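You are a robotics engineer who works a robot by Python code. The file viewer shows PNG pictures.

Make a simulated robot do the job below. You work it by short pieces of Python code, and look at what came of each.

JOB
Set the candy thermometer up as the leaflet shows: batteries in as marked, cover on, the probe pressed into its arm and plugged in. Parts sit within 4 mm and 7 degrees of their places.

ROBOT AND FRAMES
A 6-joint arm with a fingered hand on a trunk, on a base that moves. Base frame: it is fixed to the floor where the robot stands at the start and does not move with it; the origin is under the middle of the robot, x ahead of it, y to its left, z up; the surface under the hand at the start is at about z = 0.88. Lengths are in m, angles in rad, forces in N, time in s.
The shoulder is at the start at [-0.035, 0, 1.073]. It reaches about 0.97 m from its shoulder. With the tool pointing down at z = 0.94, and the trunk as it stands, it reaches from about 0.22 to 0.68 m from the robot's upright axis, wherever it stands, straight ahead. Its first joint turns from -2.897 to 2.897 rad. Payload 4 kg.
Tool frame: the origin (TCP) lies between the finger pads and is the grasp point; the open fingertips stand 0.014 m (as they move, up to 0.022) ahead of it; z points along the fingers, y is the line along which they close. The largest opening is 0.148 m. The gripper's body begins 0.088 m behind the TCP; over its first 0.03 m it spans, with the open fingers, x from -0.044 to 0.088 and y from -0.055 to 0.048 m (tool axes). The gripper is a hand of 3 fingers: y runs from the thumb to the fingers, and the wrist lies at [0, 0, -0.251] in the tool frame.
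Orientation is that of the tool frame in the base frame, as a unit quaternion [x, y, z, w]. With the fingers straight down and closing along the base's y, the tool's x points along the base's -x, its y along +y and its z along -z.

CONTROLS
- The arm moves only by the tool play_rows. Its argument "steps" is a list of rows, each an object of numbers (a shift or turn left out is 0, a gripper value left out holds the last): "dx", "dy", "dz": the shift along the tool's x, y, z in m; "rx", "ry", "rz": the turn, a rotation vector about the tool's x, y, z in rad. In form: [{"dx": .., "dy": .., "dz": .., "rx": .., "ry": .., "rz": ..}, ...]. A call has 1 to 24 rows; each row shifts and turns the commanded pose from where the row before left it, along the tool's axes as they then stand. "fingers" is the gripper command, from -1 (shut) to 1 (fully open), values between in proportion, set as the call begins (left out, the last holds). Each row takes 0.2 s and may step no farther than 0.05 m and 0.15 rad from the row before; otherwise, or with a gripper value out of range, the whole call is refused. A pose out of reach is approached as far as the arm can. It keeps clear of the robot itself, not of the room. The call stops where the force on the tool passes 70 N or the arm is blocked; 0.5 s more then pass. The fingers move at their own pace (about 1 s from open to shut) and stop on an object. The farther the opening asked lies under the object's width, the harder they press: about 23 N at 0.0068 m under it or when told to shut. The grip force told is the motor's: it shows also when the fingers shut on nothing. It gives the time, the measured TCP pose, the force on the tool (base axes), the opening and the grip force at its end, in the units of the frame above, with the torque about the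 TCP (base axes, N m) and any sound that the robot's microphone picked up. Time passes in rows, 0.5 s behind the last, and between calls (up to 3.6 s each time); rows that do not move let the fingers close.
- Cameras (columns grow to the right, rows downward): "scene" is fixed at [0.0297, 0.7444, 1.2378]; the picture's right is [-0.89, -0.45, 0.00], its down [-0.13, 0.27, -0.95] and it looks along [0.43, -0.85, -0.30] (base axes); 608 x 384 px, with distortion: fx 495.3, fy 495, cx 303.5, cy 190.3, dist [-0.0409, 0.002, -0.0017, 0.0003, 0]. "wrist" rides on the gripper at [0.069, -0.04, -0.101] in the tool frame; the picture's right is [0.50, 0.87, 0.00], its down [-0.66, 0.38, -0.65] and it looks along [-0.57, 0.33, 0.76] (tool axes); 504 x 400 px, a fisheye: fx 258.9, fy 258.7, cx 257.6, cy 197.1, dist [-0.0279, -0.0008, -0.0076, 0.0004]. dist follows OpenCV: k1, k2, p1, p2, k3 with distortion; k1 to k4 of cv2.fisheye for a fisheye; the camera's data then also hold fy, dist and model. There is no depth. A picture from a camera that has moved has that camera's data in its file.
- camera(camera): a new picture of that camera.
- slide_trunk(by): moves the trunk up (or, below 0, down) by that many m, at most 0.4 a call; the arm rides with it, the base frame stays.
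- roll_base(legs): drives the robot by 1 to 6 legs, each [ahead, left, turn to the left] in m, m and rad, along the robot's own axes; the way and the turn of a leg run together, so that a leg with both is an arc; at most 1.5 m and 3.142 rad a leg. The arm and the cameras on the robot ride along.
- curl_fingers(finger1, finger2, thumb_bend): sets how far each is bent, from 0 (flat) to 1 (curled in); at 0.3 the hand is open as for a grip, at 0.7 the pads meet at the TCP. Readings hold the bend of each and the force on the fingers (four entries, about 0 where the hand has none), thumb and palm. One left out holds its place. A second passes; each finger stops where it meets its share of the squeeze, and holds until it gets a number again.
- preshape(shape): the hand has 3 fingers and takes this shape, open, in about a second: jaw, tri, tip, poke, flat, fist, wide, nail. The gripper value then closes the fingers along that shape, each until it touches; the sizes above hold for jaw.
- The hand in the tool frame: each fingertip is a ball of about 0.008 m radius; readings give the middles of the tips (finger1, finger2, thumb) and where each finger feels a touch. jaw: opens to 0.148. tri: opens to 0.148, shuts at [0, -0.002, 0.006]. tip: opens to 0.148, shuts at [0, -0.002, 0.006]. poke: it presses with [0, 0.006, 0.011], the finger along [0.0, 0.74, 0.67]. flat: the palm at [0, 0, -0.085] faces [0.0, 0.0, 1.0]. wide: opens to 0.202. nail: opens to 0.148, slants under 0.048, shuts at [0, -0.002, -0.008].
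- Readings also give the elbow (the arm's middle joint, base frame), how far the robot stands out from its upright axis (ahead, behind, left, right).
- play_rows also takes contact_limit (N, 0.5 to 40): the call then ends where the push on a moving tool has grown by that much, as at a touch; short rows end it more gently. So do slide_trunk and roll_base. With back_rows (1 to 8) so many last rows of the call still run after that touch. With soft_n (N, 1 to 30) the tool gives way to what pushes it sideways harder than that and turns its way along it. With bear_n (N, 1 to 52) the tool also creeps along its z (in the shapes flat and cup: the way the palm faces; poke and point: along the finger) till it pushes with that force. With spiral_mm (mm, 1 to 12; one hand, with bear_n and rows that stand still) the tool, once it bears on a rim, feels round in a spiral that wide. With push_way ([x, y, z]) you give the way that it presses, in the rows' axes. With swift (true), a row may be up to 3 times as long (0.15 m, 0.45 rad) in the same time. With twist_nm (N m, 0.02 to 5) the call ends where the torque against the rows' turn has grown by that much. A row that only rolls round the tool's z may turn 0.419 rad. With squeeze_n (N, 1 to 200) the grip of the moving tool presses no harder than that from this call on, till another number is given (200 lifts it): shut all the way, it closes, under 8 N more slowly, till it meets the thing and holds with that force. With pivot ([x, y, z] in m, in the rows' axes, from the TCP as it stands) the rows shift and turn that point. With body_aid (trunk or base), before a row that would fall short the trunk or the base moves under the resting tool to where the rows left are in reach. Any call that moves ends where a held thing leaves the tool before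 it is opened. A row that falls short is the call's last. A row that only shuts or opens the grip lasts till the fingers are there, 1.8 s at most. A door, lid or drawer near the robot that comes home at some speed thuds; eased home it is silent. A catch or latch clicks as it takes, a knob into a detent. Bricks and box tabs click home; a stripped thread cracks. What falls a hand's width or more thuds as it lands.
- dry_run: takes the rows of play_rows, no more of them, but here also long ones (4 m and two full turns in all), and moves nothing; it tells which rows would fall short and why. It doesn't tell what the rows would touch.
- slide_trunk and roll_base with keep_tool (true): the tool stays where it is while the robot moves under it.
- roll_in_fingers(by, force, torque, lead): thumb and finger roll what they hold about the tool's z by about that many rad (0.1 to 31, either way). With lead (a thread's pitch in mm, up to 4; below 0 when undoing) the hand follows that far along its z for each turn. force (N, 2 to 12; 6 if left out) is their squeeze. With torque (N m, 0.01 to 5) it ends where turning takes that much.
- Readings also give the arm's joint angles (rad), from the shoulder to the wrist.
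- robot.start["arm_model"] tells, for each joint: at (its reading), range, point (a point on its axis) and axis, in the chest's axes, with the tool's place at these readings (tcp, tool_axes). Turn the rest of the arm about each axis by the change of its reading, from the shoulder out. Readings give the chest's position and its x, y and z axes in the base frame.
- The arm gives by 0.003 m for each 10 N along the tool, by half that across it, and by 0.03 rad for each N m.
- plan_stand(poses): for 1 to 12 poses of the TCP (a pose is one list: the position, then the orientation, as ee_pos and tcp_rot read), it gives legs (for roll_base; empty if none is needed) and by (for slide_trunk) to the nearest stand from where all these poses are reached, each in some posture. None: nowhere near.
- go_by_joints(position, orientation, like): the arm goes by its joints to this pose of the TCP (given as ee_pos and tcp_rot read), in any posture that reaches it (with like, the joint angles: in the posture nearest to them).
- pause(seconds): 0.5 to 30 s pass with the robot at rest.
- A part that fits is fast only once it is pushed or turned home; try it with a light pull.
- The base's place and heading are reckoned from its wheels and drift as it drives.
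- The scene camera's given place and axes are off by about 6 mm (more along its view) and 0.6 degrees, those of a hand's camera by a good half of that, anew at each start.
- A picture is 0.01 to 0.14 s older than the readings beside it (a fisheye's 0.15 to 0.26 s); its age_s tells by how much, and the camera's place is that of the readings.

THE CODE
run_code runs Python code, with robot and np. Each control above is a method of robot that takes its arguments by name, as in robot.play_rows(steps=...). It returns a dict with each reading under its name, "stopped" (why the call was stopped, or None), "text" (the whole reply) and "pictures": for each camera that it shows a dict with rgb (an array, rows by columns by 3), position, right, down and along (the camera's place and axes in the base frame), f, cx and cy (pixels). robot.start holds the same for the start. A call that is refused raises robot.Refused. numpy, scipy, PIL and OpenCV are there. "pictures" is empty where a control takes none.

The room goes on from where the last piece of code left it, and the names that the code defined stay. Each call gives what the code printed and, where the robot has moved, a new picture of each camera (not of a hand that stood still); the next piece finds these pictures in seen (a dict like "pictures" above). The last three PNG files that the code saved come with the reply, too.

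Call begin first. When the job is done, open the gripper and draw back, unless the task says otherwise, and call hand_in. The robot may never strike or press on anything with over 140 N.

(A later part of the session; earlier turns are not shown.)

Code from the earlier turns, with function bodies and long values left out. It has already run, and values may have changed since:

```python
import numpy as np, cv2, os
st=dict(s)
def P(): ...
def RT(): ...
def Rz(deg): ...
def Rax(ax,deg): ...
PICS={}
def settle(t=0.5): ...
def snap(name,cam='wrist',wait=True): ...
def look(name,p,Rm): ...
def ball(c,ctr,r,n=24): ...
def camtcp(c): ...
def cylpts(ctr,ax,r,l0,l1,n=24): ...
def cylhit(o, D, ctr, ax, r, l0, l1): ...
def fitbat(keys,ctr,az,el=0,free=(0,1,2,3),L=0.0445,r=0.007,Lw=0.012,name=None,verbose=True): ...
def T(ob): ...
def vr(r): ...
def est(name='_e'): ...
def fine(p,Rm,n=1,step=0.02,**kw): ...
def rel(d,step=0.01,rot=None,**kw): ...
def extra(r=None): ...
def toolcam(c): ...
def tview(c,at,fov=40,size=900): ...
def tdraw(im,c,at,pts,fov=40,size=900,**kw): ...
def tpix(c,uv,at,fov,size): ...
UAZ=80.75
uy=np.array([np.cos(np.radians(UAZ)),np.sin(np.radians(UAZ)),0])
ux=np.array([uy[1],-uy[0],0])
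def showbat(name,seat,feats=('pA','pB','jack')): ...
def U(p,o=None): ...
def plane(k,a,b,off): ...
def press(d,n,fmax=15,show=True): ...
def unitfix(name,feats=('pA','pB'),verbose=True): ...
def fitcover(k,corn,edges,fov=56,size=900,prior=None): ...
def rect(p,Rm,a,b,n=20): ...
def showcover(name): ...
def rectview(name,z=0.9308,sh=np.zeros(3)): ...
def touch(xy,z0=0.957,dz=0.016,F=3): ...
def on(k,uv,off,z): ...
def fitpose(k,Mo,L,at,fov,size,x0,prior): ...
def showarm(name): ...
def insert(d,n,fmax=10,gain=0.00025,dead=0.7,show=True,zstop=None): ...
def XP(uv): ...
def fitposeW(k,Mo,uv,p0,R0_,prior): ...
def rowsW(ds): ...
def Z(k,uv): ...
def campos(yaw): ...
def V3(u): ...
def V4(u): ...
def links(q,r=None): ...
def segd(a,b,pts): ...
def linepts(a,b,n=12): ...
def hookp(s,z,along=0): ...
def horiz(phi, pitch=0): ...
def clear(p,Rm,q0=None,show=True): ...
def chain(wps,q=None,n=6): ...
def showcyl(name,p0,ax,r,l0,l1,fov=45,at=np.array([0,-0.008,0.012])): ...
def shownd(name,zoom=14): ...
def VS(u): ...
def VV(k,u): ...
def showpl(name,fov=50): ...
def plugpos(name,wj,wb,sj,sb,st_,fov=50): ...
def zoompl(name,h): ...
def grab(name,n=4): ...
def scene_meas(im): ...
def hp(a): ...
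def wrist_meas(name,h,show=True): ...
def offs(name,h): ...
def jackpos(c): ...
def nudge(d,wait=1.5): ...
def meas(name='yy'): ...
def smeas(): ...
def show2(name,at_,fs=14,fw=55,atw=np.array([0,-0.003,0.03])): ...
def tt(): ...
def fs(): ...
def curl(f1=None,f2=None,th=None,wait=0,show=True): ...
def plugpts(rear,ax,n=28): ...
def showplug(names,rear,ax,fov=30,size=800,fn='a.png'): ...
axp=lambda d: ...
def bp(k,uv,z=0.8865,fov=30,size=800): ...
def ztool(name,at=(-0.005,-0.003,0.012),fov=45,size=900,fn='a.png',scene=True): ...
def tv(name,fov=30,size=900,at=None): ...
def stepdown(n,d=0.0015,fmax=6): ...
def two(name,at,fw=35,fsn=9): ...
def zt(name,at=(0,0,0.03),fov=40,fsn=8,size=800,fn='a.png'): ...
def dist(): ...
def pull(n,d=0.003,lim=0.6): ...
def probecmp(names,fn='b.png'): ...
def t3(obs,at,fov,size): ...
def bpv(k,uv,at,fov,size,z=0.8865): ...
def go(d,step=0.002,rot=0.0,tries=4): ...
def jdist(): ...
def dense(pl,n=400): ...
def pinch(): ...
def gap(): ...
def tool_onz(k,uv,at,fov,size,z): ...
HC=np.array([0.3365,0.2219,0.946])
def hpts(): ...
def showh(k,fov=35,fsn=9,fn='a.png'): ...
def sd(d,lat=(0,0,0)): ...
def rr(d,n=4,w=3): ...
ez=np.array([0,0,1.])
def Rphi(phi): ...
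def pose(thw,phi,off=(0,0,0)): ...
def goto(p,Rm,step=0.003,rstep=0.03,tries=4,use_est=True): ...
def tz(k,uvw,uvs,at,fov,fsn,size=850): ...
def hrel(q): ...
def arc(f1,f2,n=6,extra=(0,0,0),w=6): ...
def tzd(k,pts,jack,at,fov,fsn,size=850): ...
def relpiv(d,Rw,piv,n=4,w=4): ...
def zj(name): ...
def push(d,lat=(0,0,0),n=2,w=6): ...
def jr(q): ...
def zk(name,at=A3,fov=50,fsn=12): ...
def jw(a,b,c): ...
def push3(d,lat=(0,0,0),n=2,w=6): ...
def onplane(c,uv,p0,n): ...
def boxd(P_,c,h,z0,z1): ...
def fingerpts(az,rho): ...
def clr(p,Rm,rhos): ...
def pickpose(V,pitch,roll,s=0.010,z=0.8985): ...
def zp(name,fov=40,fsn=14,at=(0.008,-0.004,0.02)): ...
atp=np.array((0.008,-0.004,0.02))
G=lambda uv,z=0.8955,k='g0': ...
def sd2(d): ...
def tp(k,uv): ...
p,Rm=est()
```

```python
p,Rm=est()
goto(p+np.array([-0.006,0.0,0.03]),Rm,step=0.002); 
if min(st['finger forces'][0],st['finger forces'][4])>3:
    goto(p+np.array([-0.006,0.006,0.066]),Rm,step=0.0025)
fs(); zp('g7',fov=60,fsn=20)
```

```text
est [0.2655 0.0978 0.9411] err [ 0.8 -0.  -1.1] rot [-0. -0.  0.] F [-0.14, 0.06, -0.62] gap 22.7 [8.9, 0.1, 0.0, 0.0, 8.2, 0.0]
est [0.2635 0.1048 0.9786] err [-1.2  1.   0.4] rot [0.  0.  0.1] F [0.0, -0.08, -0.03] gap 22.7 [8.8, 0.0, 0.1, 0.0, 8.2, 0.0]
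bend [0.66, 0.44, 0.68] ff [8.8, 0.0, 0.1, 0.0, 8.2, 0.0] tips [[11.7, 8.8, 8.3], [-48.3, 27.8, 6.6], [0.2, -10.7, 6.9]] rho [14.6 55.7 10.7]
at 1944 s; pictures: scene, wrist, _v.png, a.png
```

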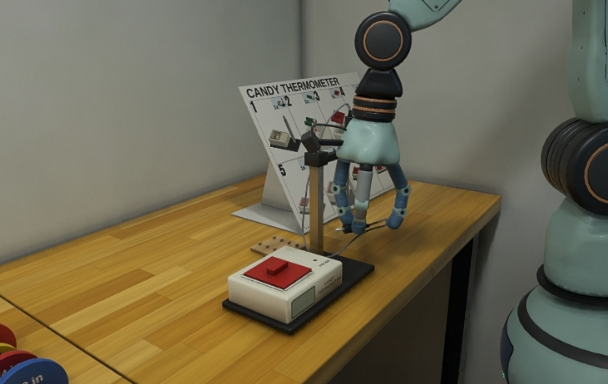

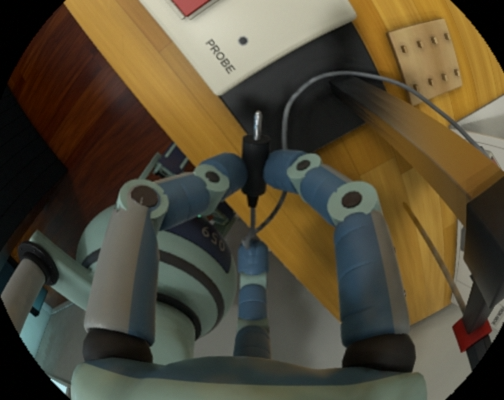

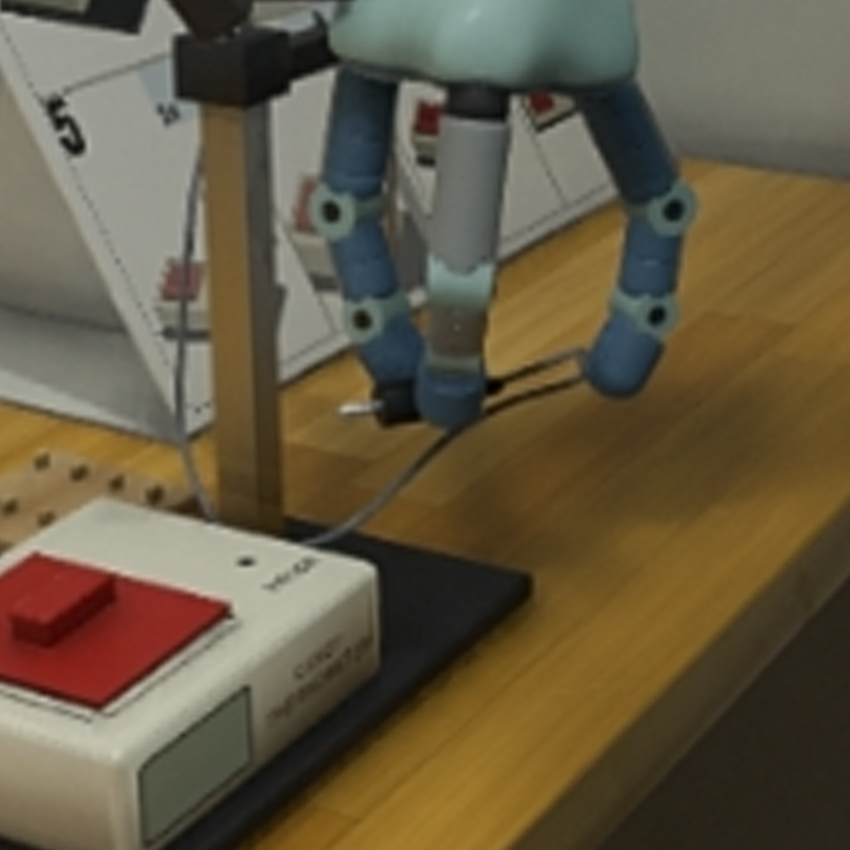

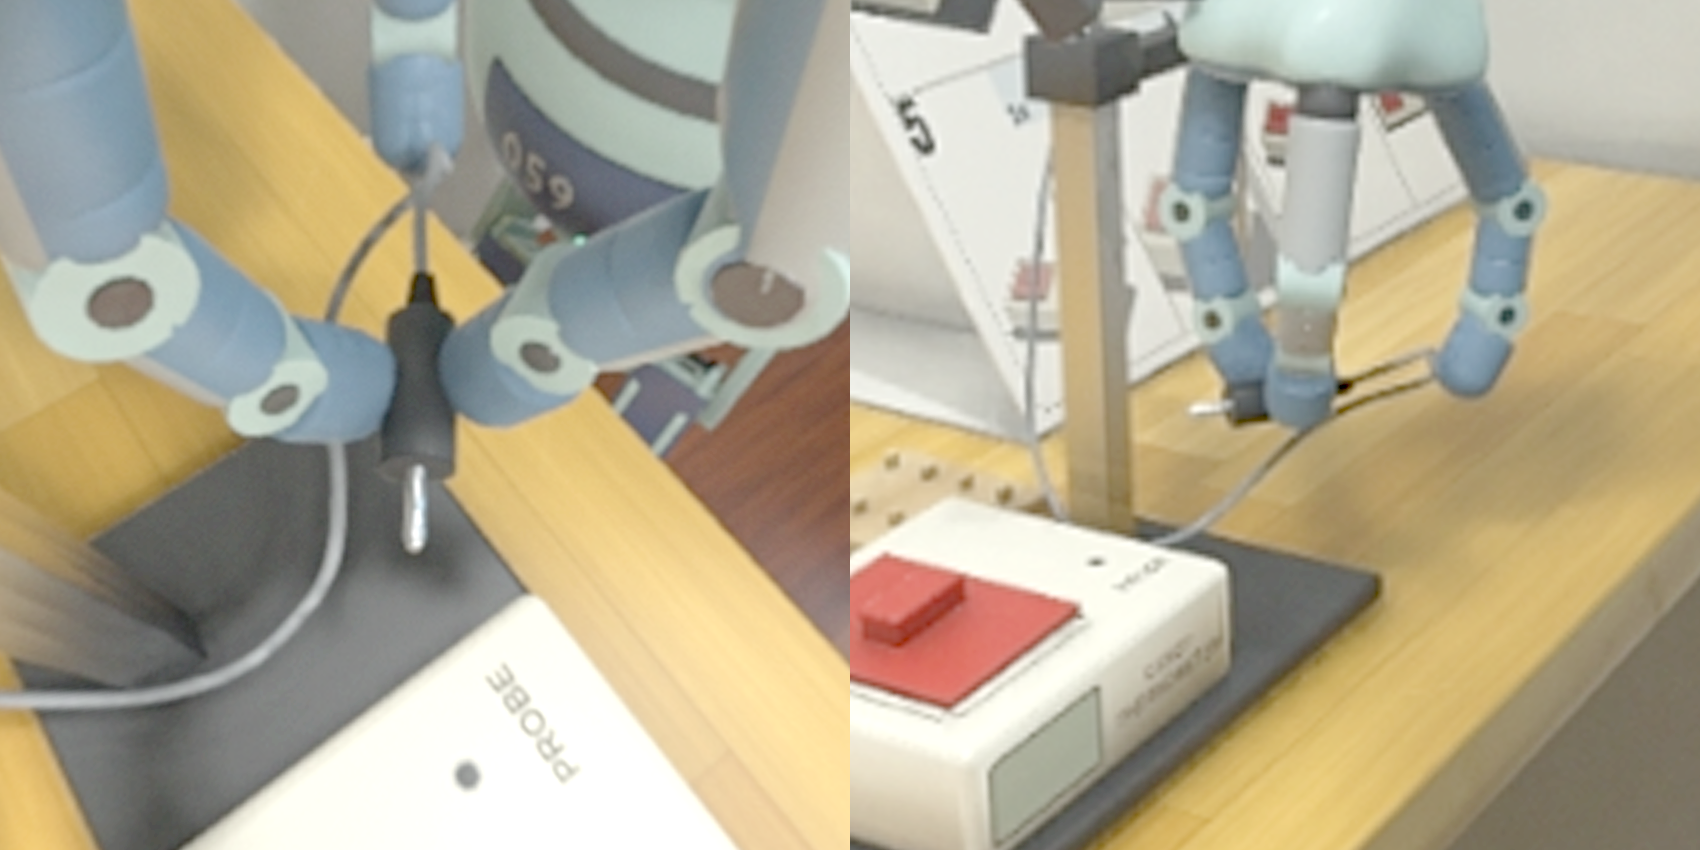

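```python
q,res=tz('g7',(414,553),(1190,410),atp,60,20); p,Rm=camtcp(PICS['g7']); print(Rm.T@(q-p)*1000,res)
zax=0.0105
Q=[tool_onz('g7',uv,atp,60,850,z) for uv,z in [((424,275),zax-0.002),((416,467),zax+0.0017),((414,551),zax+0.003)]]
print(np.array(Q)*1000,np.linalg.norm(Q[2]-Q[0]))
axT=(Q[2]-Q[0])/np.linalg.norm(Q[2]-Q[0]); rearT=Q[1]-axT*0.03; print(axT,rearT,'pinch from rear',(pinch()-rearT)@axT, 'world axis',RT()@axT)
aw=RT()@axT; dyaw=UAZ-np.degrees(np.arctan2(aw[1],aw[0])); Rh2=Rz(dyaw)@RT(); print(dyaw)
hov=np.array([HC[0],HC[1],0.9435+0.0065+0.012])-uy*0.001-Rh2@(rearT+axT*0.015); print(hov)
wmid=np.array([0.283,0.17,0.981]); Rm2=Rz(dyaw*0.6)@RT()
chain([(wmid,Rm2),(hov,Rh2)])
print(clr(wmid,Rm2,(14,55,14)),clr(hov,Rh2,(14,55,14)))
```

```text
[ 32.4923 -15.2453  13.5014] [array([-0.8,  2.5]), array([-0.8,  0.2])]
[[-16.0348   8.8667   8.5   ]
 [ 20.3403  -8.7543  12.2   ]
 [ 33.4679 -15.3852  13.5   ]] 0.05535046564149362
[ 0.8944 -0.4382  0.0903] [-0.0065  0.0044  0.0095] pinch from rear 0.013294967085640806 world axis [0.7266 0.6869 0.0151]
37.35620758837438
[0.334  0.2129 0.972 ]
[0.283 0.17  0.981] q [-0.48 -0.08  0.    2.27 -0.01  0.73  1.36] err 0.0 elbow [0.04 0.   1.44] {'stand': [0.339, 0.318, 0.177, 0.094], 'leaf': [0.489, 0.509, 0.348, 0.289]}
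[0.334 0.213 0.972] q [-0.51  0.1  -0.    2.06  0.01  0.77  1.11] err 0.0 elbow [0.09 0.04 1.42] {'stand': [0.313, 0.286, 0.175, 0.113], 'leaf': [0.489, 0.465, 0.332, 0.287]}
{'f1': (64.1, 36.3, 87.3), 'f2': (65.0, 39.3, 80.7), 'th': (97.4, 36.4, 87.2), 'cam': 113.5, 'palm': 36.8, 'wrist': 55.1} {'f1': (115.5, 27.3, 78.3), 'f2': (34.7, 20.8, 71.8), 'th': (118.6, 27.3, 78.3), 'cam': 157.2, 'palm': 56.3, 'wrist': 67.3}
at 1944 s; pictures: none, as the robot has not moved
```

```python
goto(wmid,Rm2,step=0.003,rstep=0.02)
if min(st['finger forces'][0],st['finger forces'][4])>3:
    goto(hov+ez*0.004,Rh2,step=0.003,rstep=0.02)
HC=np.array([HC[0],HC[1],0.9437])
snap('p0');snap('p0s','scene',wait=False);showh('p0'); fs()
def plugrel():
    p,Rm=est(); c=p+Rm@(rearT+axT*0.015); print('plug centre',hrel(c),'bottom over handle %.1f'%((c[2]-0.0065-HC[2])*1000),'pinch',hrel(p+Rm@pinch()))
plugrel()
```

```text
est [0.283  0.17   0.9809] err [ 0.   0.  -0.1] rot [-0.1 -0.2 -0. ] F [-0.12, 0.1, -0.04] gap 22.7 [8.7, 0.0, 0.0, 0.1, 8.2, 0.1]
est [0.3354 0.2123 0.9767] err [ 1.4 -0.6  0.7] rot [ 0.1 -0.3 -0. ] F [0.2, -0.47, -0.37] gap 22.7 [8.8, 0.0, 0.0, 0.0, 8.2, 0.0]
bend [0.66, 0.44, 0.68] ff [8.8, 0.1, 0.0, 0.1, 8.2, 0.1] tips [[11.7, 8.8, 8.3], [-48.3, 27.8, 6.6], [0.2, -10.7, 6.9]] rho [14.6 55.7 10.7]
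plug centre [  1.5  -1.3 966.7] bottom over handle 16.5 pinch [  2.2  -3.1 969.8]
at 1955 s; pictures: scene, wrist, a.png
```

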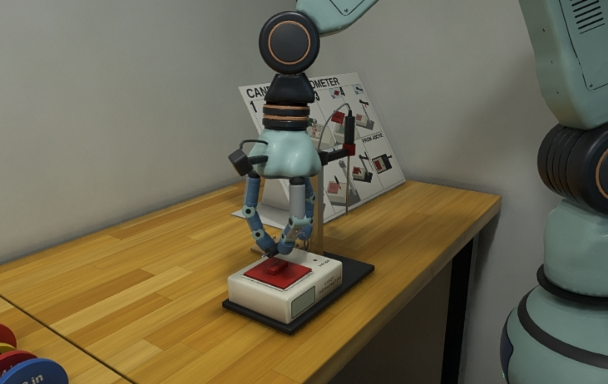

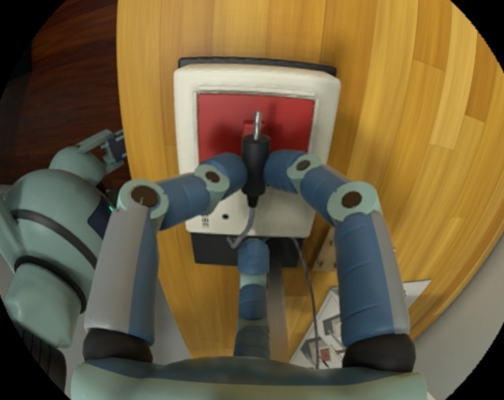

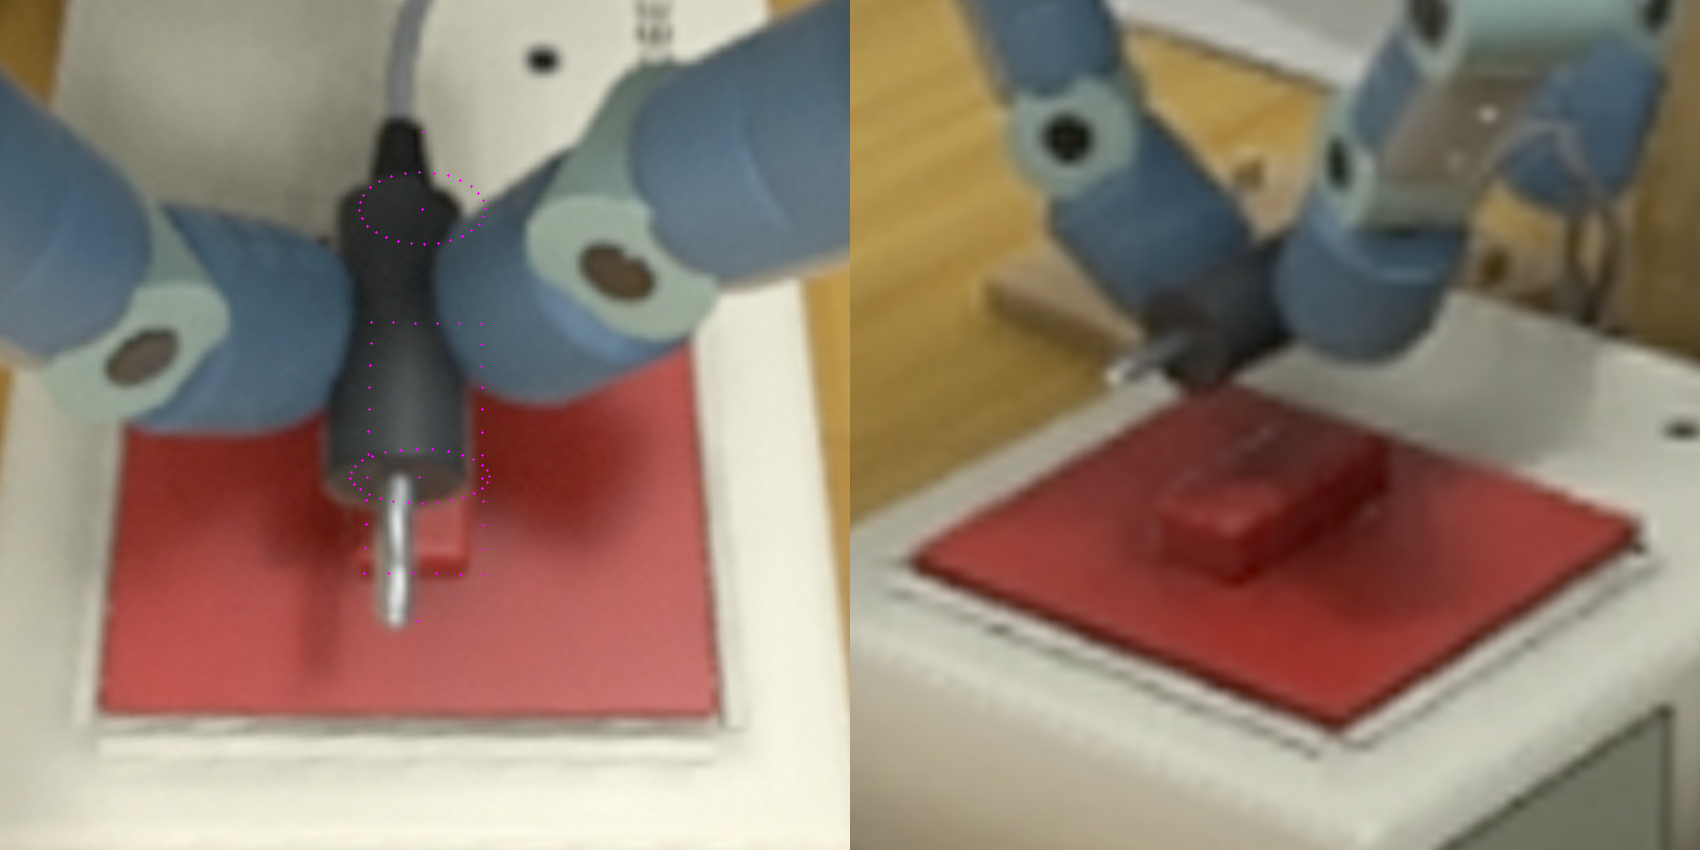

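```python
rr(-ux*0.0017+uy*0.001-ez*0.013,n=10,w=4); plugrel()
for i in range(7):
    rr(-ez*0.0009,n=1,w=6); settle(0.5) if 'mean force' not in st else None
    print(st['mean force'],st['finger forces'][0],st['finger forces'][4])
    if st['mean force'][2]>1.0: break
plugrel(); snap('p1');snap('p1s','scene',wait=False);showh('p1')
```

```text
plug centre [ -1.6  -0.2 954.4] bottom over handle 4.2 pinch [ -0.9  -1.9 957.5]
[-0.03, -0.04, -0.22] 8.8 8.2
[0.23, 0.03, -0.25] 8.7 8.2
[0.35, 0.18, 0.78] 8.9 8.6
[-0.37, -0.01, 2.65] 9.5 9.4
plug centre [ -1.    0.3 951.8] bottom over handle 1.6 pinch [ -0.3  -1.5 954.8]
at 1965 s; pictures: scene, wrist, a.png
```

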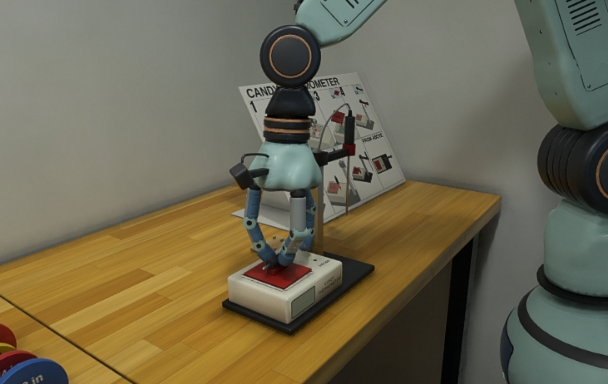

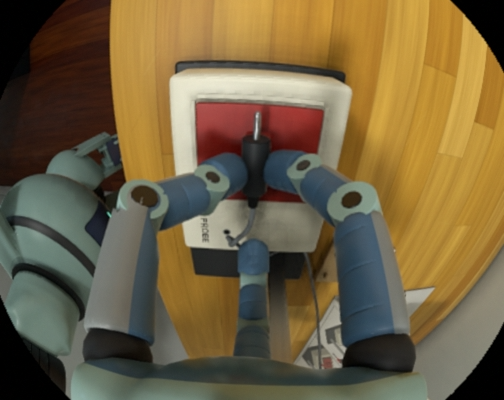

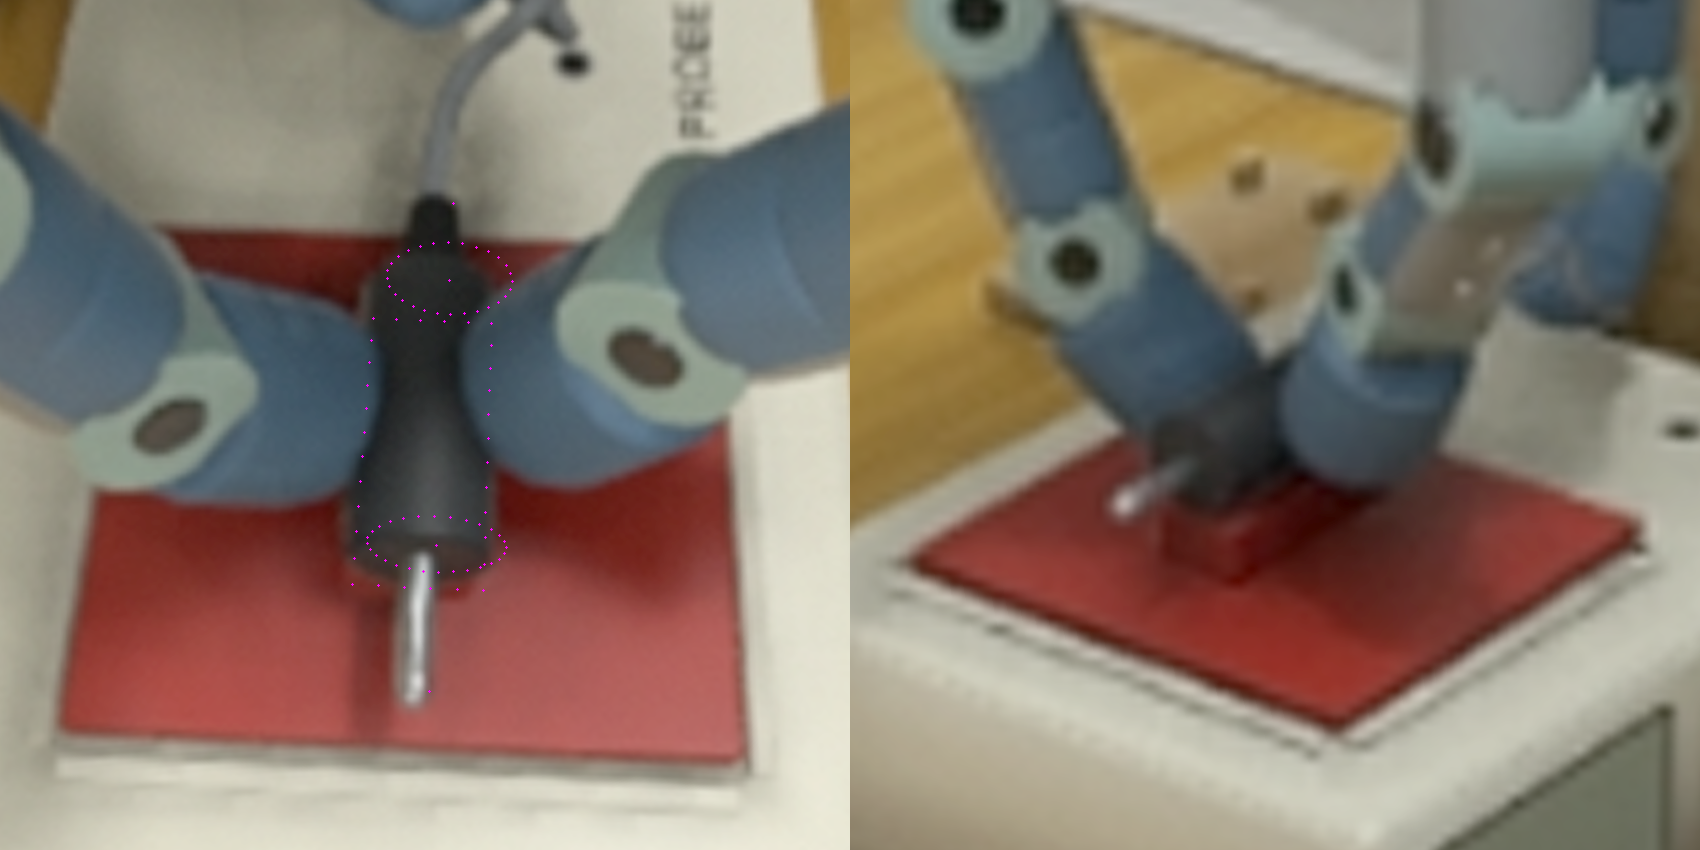

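```python
curl(f1=0.652,th=0.652,wait=0.8); print(st['mean force'],gap())
def tipsrel():
    p,Rm=est(); print('tips',[hrel(p+Rm@t).tolist() for t in tt()])
tipsrel(); snap('p2');snap('p2s','scene',wait=False);showh('p2')
```

```text
bend [0.65, 0.44, 0.64] ff [0.0, 0.0, 0.1, 0.0, 0.0, 0.0] tips [[14.4, 9.8, 6.0], [-48.3, 27.8, 6.6], [-0.4, -17.5, 6.5]] rho [17.4 55.7 17.5]
[0.23, 0.13, -0.32] 31.05768825910905
tips [[12.4, 1.4, 955.7], [1.0, -62.4, 948.1], [-18.6, 0.2, 955.1]]
at 1967 s; pictures: scene, wrist, a.png
```

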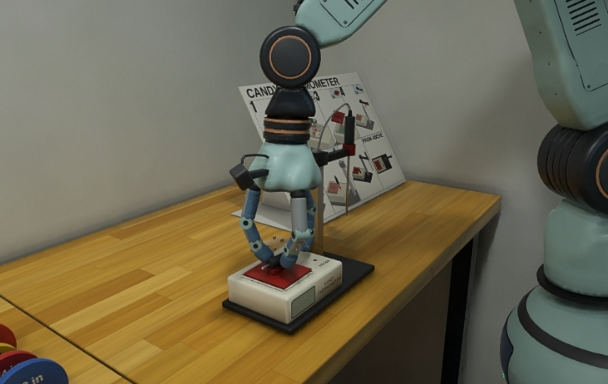

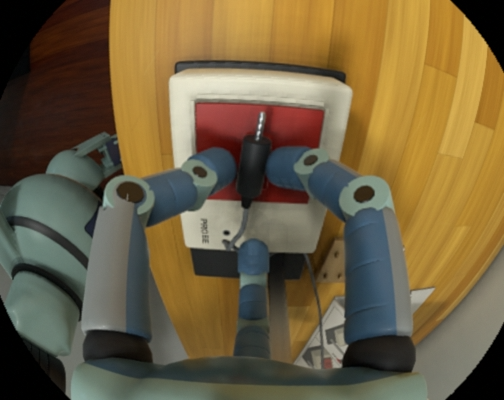

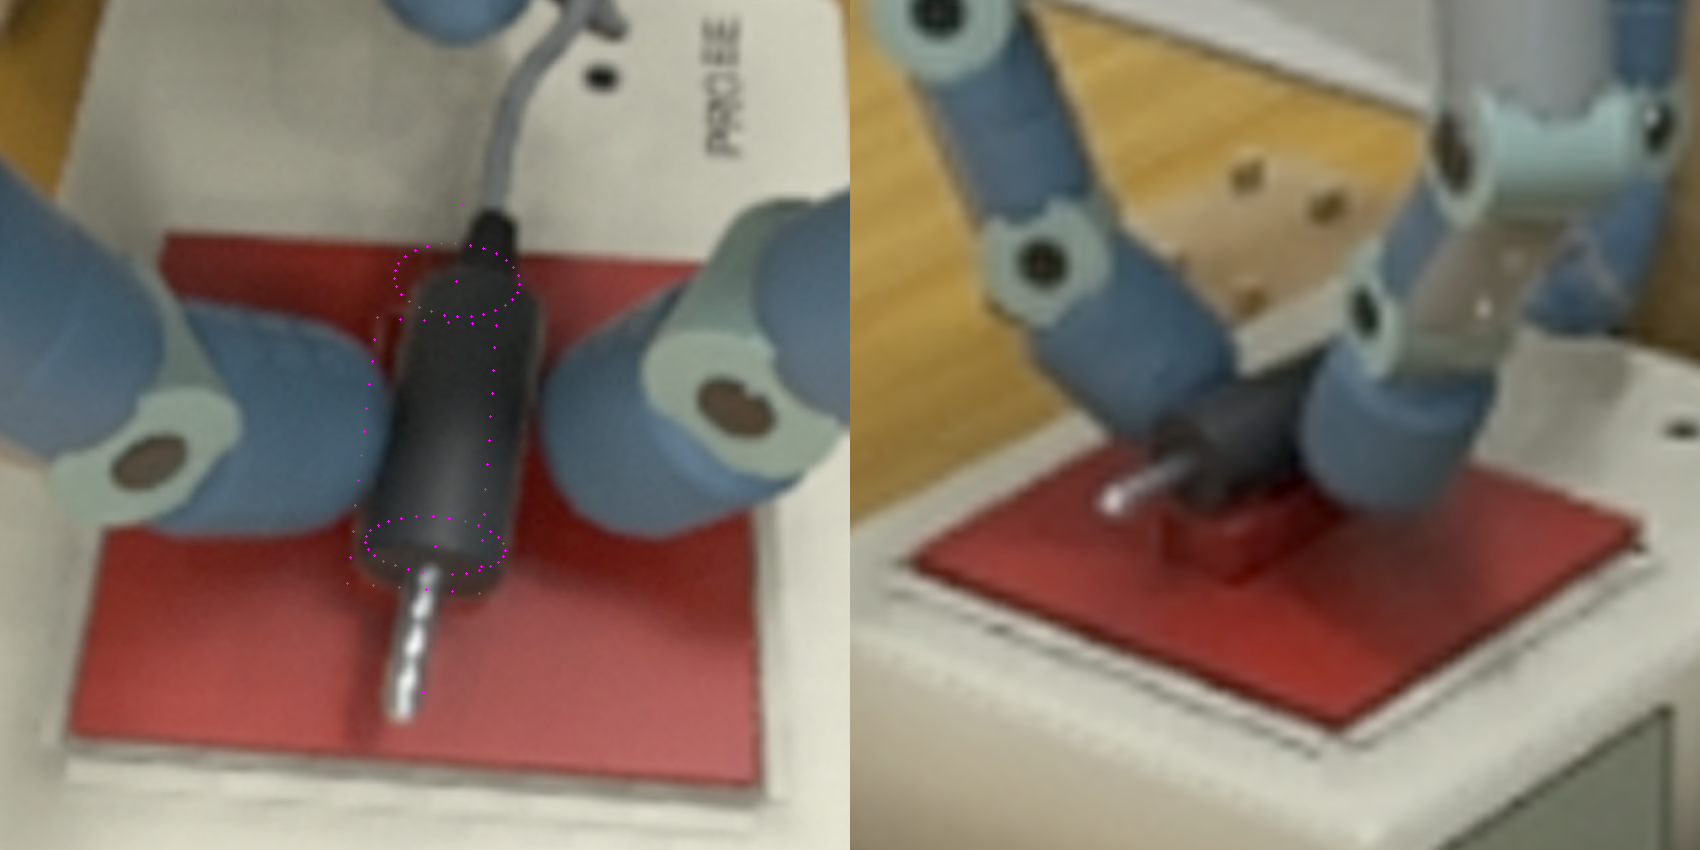

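```python
pv_=pinch()
relpiv(ux*0.0022-ez*0.0018-uy*0.003,Rax(ux,-3),pv_,n=5); tipsrel()
relpiv(-ez*0.002-uy*0.0025,Rax(ux,-3),pv_,n=5); tipsrel(); print(RT()[:,2]); fs()
snap('p3');snap('p3s','scene',wait=False);showh('p3')
```

```text
tips [[15.2, -1.9, 954.4], [3.7, -65.9, 949.9], [-15.8, -3.1, 953.9]]
tips [[15.1, -5.2, 951.8], [3.7, -69.4, 950.5], [-16.0, -6.5, 951.4]]
[-0.002   0.0125 -0.9999]
bend [0.65, 0.44, 0.64] ff [0.0, 0.0, 0.1, 0.0, 0.0, 0.1] tips [[14.4, 9.8, 6.0], [-48.3, 27.8, 6.6], [-0.4, -17.5, 6.5]] rho [17.4 55.7 17.5]
at 1972 s; pictures: scene, wrist, a.png
```

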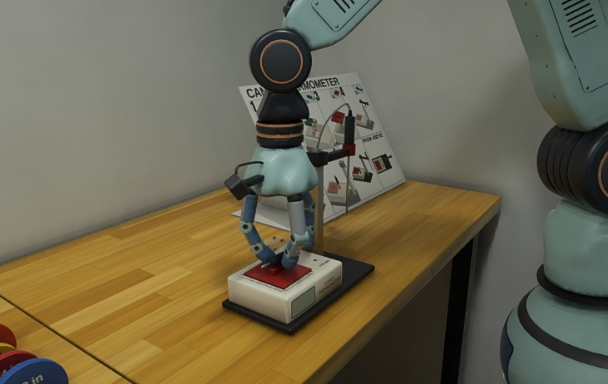

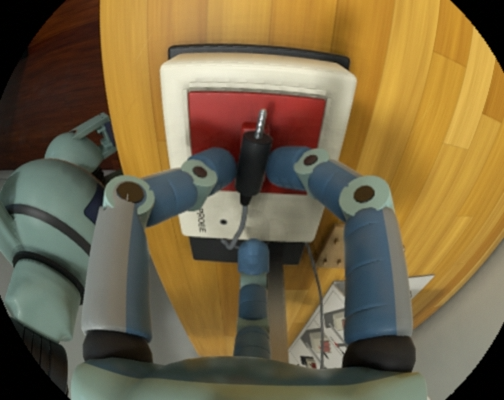

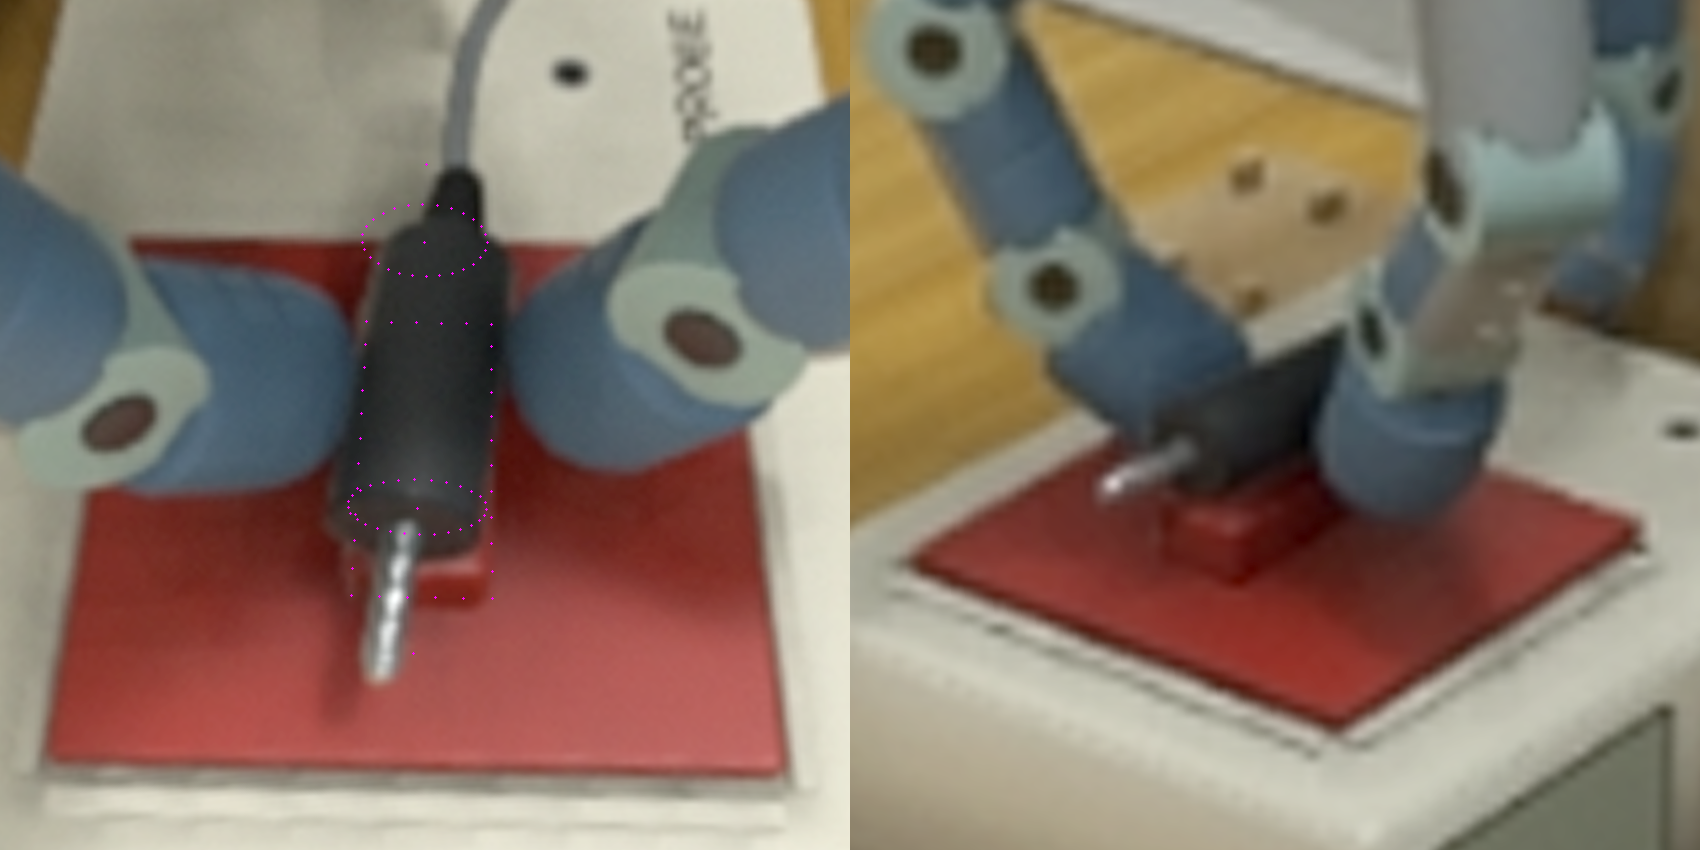

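```python
rr(-ez*0.0004,n=1,w=2)
curl(f1=0.665,th=0.665,wait=0.6); print(st['mean force'],gap(),st.get('touch'))
ff=st['finger forces']
if min(ff[0],ff[4])<4:
    curl(f1=0.67,th=0.67,wait=0.6); print(st['mean force'],gap(),st.get('touch'))
tipsrel(); snap('p4');snap('p4s','scene',wait=False);showh('p4')
```

```text
bend [0.66, 0.44, 0.66] ff [3.1, 0.1, 0.0, 0.1, 3.1, 0.0] tips [[13.0, 7.1, 5.8], [-48.3, 27.8, 6.6], [-0.4, -14.5, 6.1]] rho [14.8 55.7 14.5]
[-0.16, 0.27, -0.1] 25.420660888340414 [[0.0111, 0.0027, 0.0055], None, [0.0016, -0.0094, 0.0065]]
bend [0.66, 0.44, 0.66] ff [6.7, 0.0, 0.1, 0.0, 6.6, 0.0] tips [[12.0, 7.8, 7.5], [-48.3, 27.8, 6.6], [0.2, -13.9, 5.7]] rho [14.3 55.7 13.9]
[0.3, -0.08, 0.08] 24.766307758727375 [[0.01, 0.0025, 0.007], None, [0.0022, -0.009, 0.0056]]
tips [[12.2, -5.5, 949.2], [3.6, -68.5, 949.4], [-12.5, -6.6, 951.1]]
at 1976 s; pictures: scene, wrist, a.png
```

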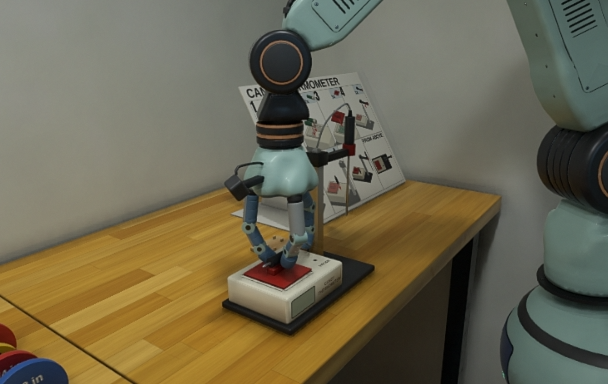

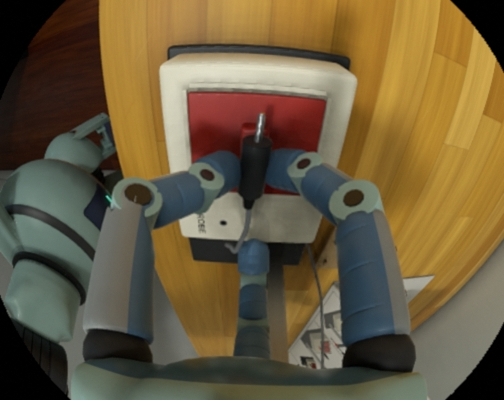

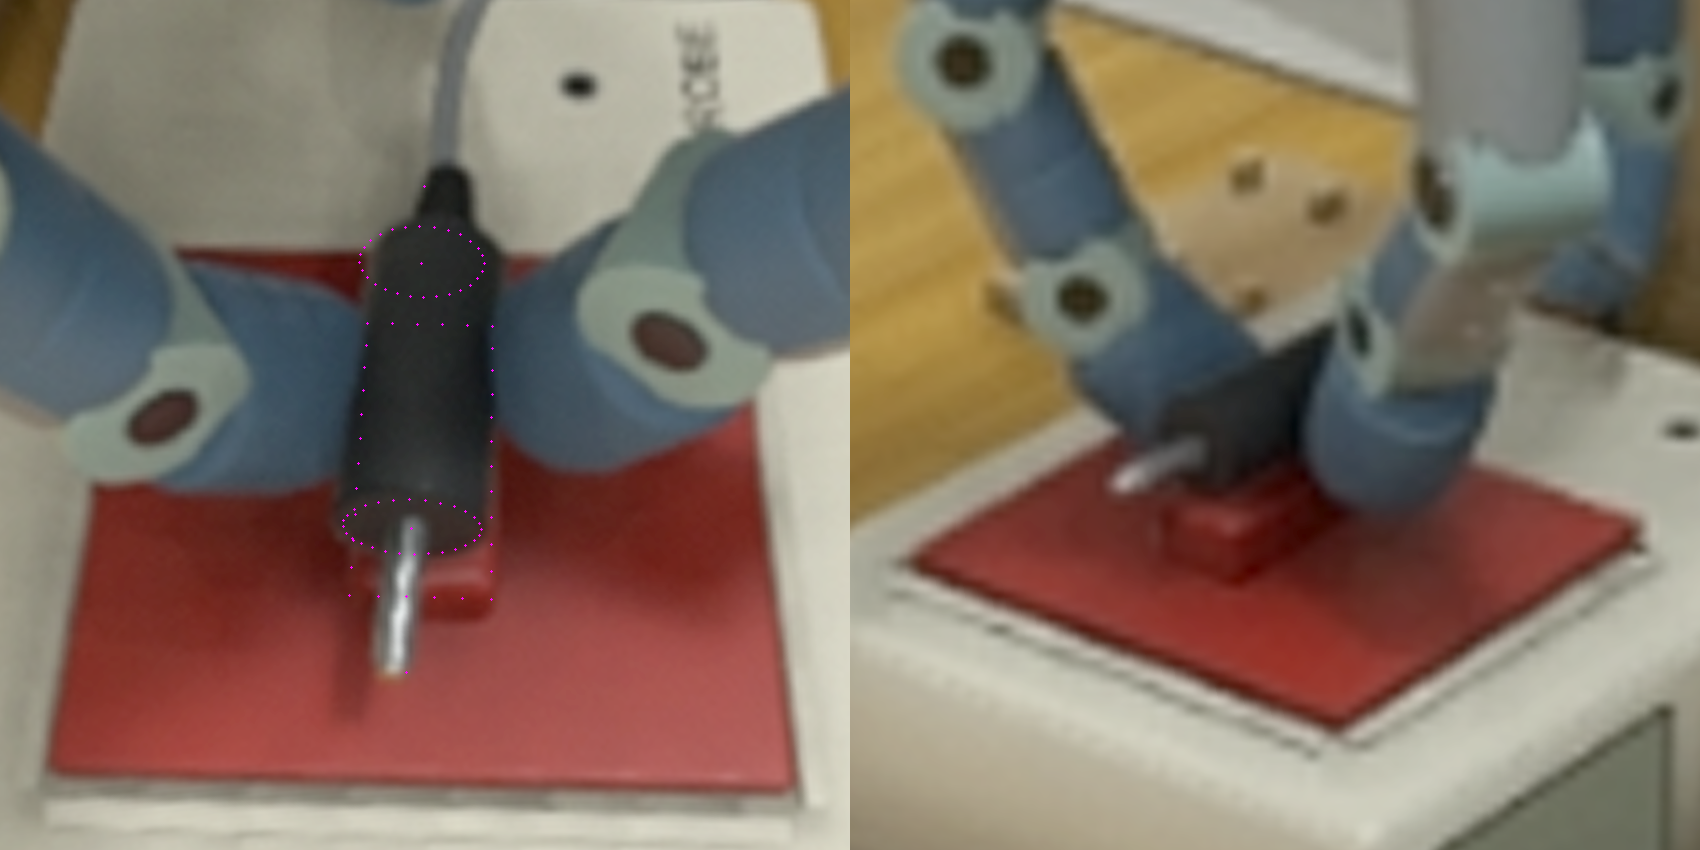

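```python
go([0,0,0.02],step=0.0015); curl(f2=0.46,wait=0.5)
out=zt('m0',at=(0.012,-0.006,0.008),fov=40,fsn=10,size=850,fn='a.png'); print(st.get('touch'))
```

```text
t 1979.2 p [0.335  0.2093 0.9769] z [-0.002  0.012 -1.   ] y [ 0.815 -0.579 -0.009] F [-0.5, -0.3, -0.1] M [-0.04, 0.0, 0.0] w 0.0102 g 7.0 stop None
bend [0.66, 0.46, 0.67] ff [4.9, 0.0, 0.0, 0.1, 5.0, 0.0] tips [[12.0, 8.1, 7.1], [-45.8, 26.1, 5.5], [0.4, -14.2, 7.2]] rho [14.5 52.7 14.2]
[[0.0111, 0.0023, 0.0032], None, [0.0024, -0.0082, 0.0059]]
at 1982 s; pictures: scene, wrist, _v.png, a.png
```

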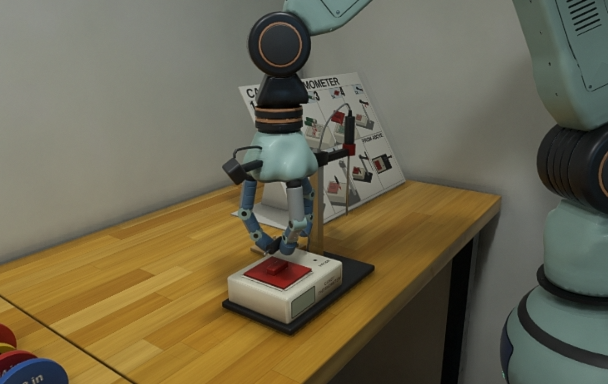

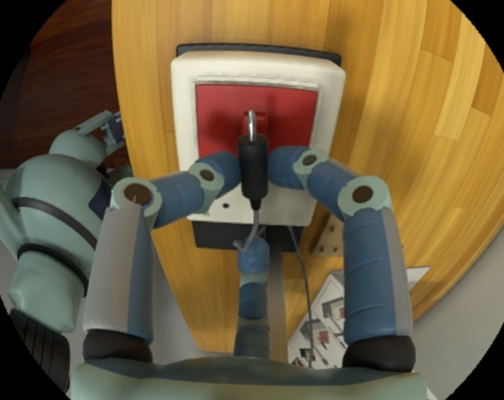

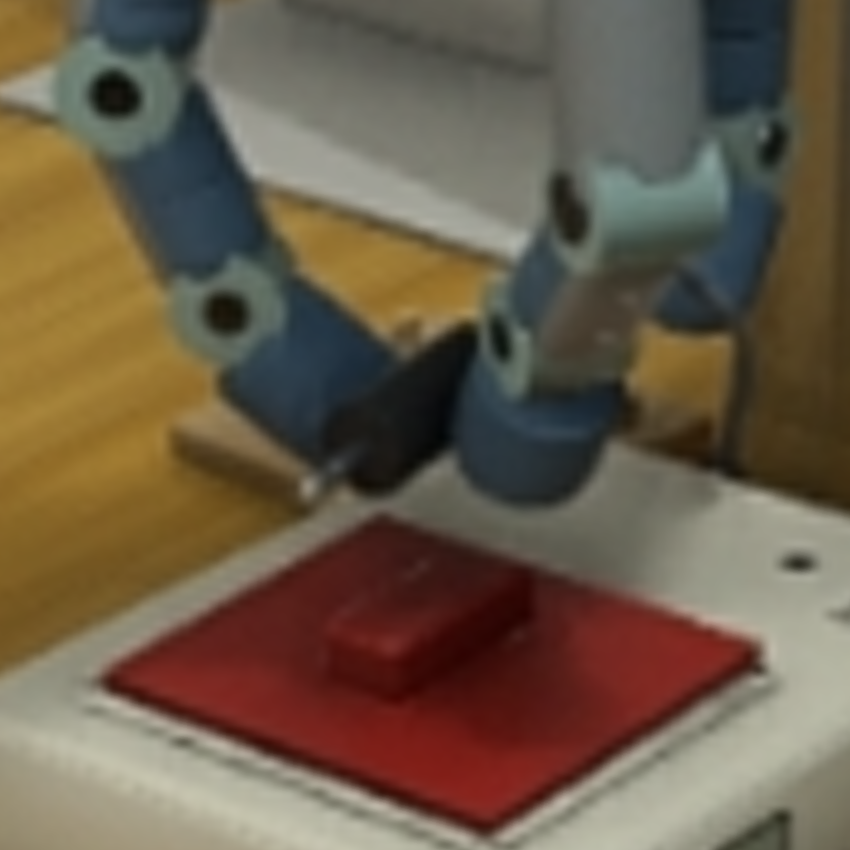

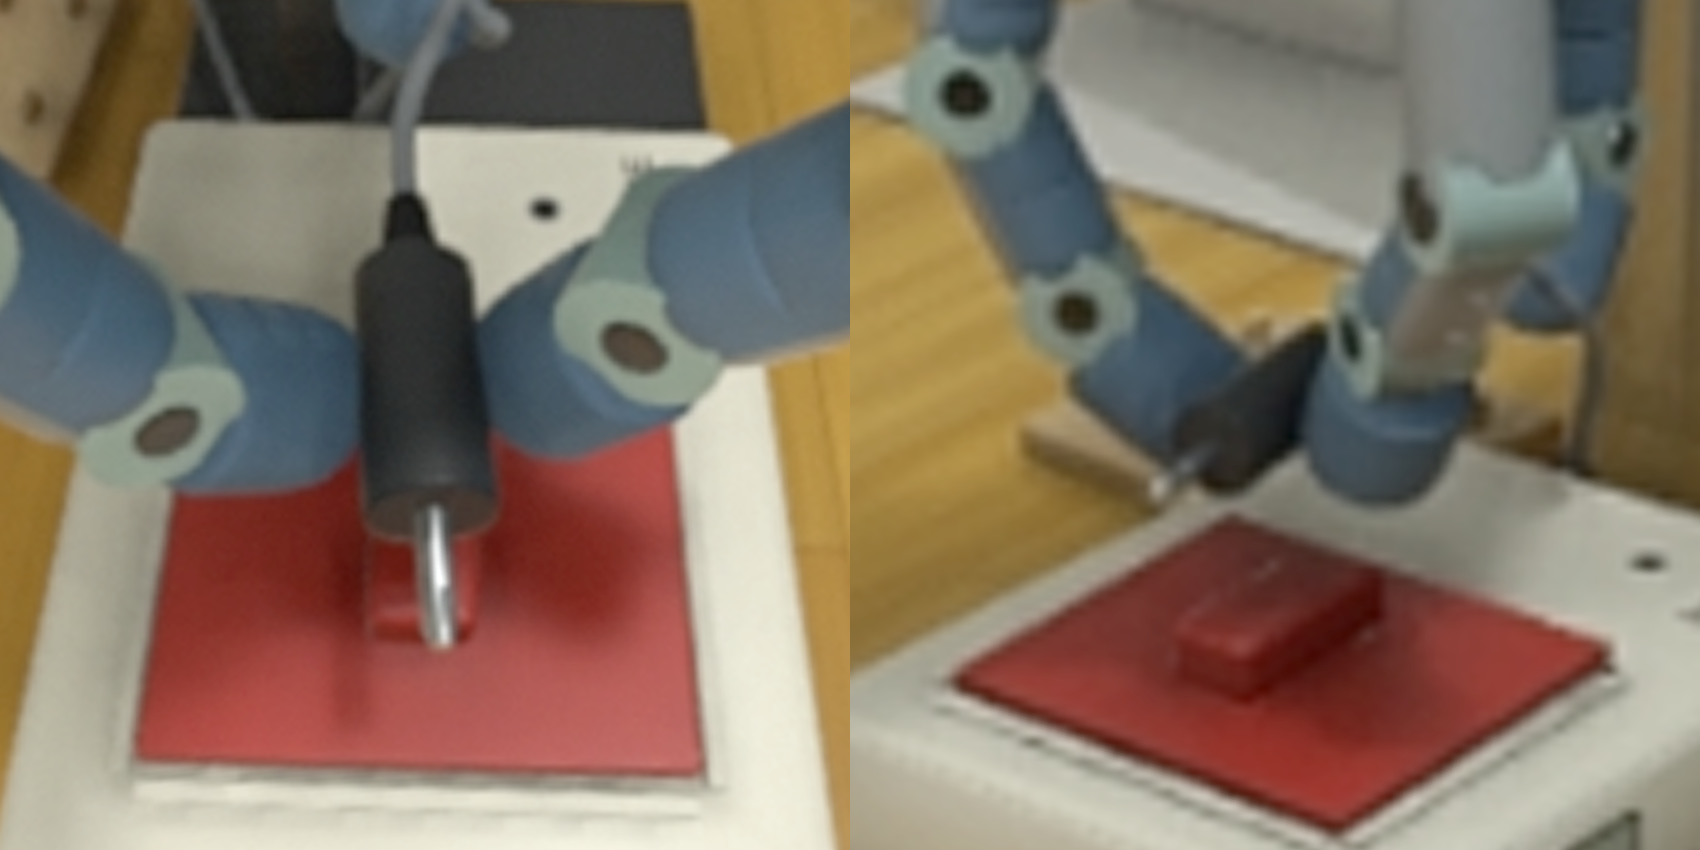

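```python
at=(0.012,-0.006,0.008)
p,Rm=camtcp(PICS['m0'])
for w,s in [((440,645),(1160,490)),((431,508),(1205,452))]:
    q,res=tz('m0',w,s,at,40,10); print(Rm.T@(q-p)*1000,res)
for z in (0.003,0.005,0.007):
    Q=[tool_onz('m0',uv,at,40,850,z) for uv in [(406,195),(431,508),(440,647)]]
    print(z,(np.array(Q)*1000).round(1).tolist(), np.linalg.norm(Q[0]-Q[2]))
for i in range(3):
    settle(); print(st['touch'],st['finger forces'])
fs()
```

```text
[ 32.9009 -19.5782   6.5645] [array([-1.9,  2.1]), array([-0.9,  0.3])]
[ 21.8065 -11.8859   5.6988] [array([-0.,  0.]), array([-0.,  0.])]
0.003 [[-12.6, 9.5, 3.0], [23.1, -12.5, 3.0], [35.6, -20.0, 3.0]] 0.05658624792392661
0.005 [[-14.3, 10.5, 5.0], [22.2, -12.1, 5.0], [34.9, -19.7, 5.0]] 0.0576946334177235
0.007 [[-15.9, 11.4, 7.0], [21.2, -11.6, 7.0], [34.2, -19.3, 7.0]] 0.05880301891152037
[[0.0099, 0.0028, 0.0063], None, [0.0017, -0.0088, 0.006]] [1.9, 0.1, 0.0, 0.1, 2.1, 0.0]
[[0.0087, 0.0022, 0.0052], None, [0.0022, -0.0088, 0.0052]] [5.4, 0.0, 0.1, 0.1, 5.6, 0.0]
[[0.0095, 0.0037, 0.0045], None, [0.0025, -0.0091, 0.0042]] [5.3, 0.0, 0.0, 0.0, 5.5, 0.1]
bend [0.67, 0.46, 0.66] ff [5.3, 0.0, 0.0, 0.0, 5.5, 0.1] tips [[11.3, 8.1, 7.4], [-45.5, 26.4, 5.8], [-0.3, -14.3, 5.4]] rho [13.9 52.6 14.3]
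at 1983 s; pictures: scene, wrist
```

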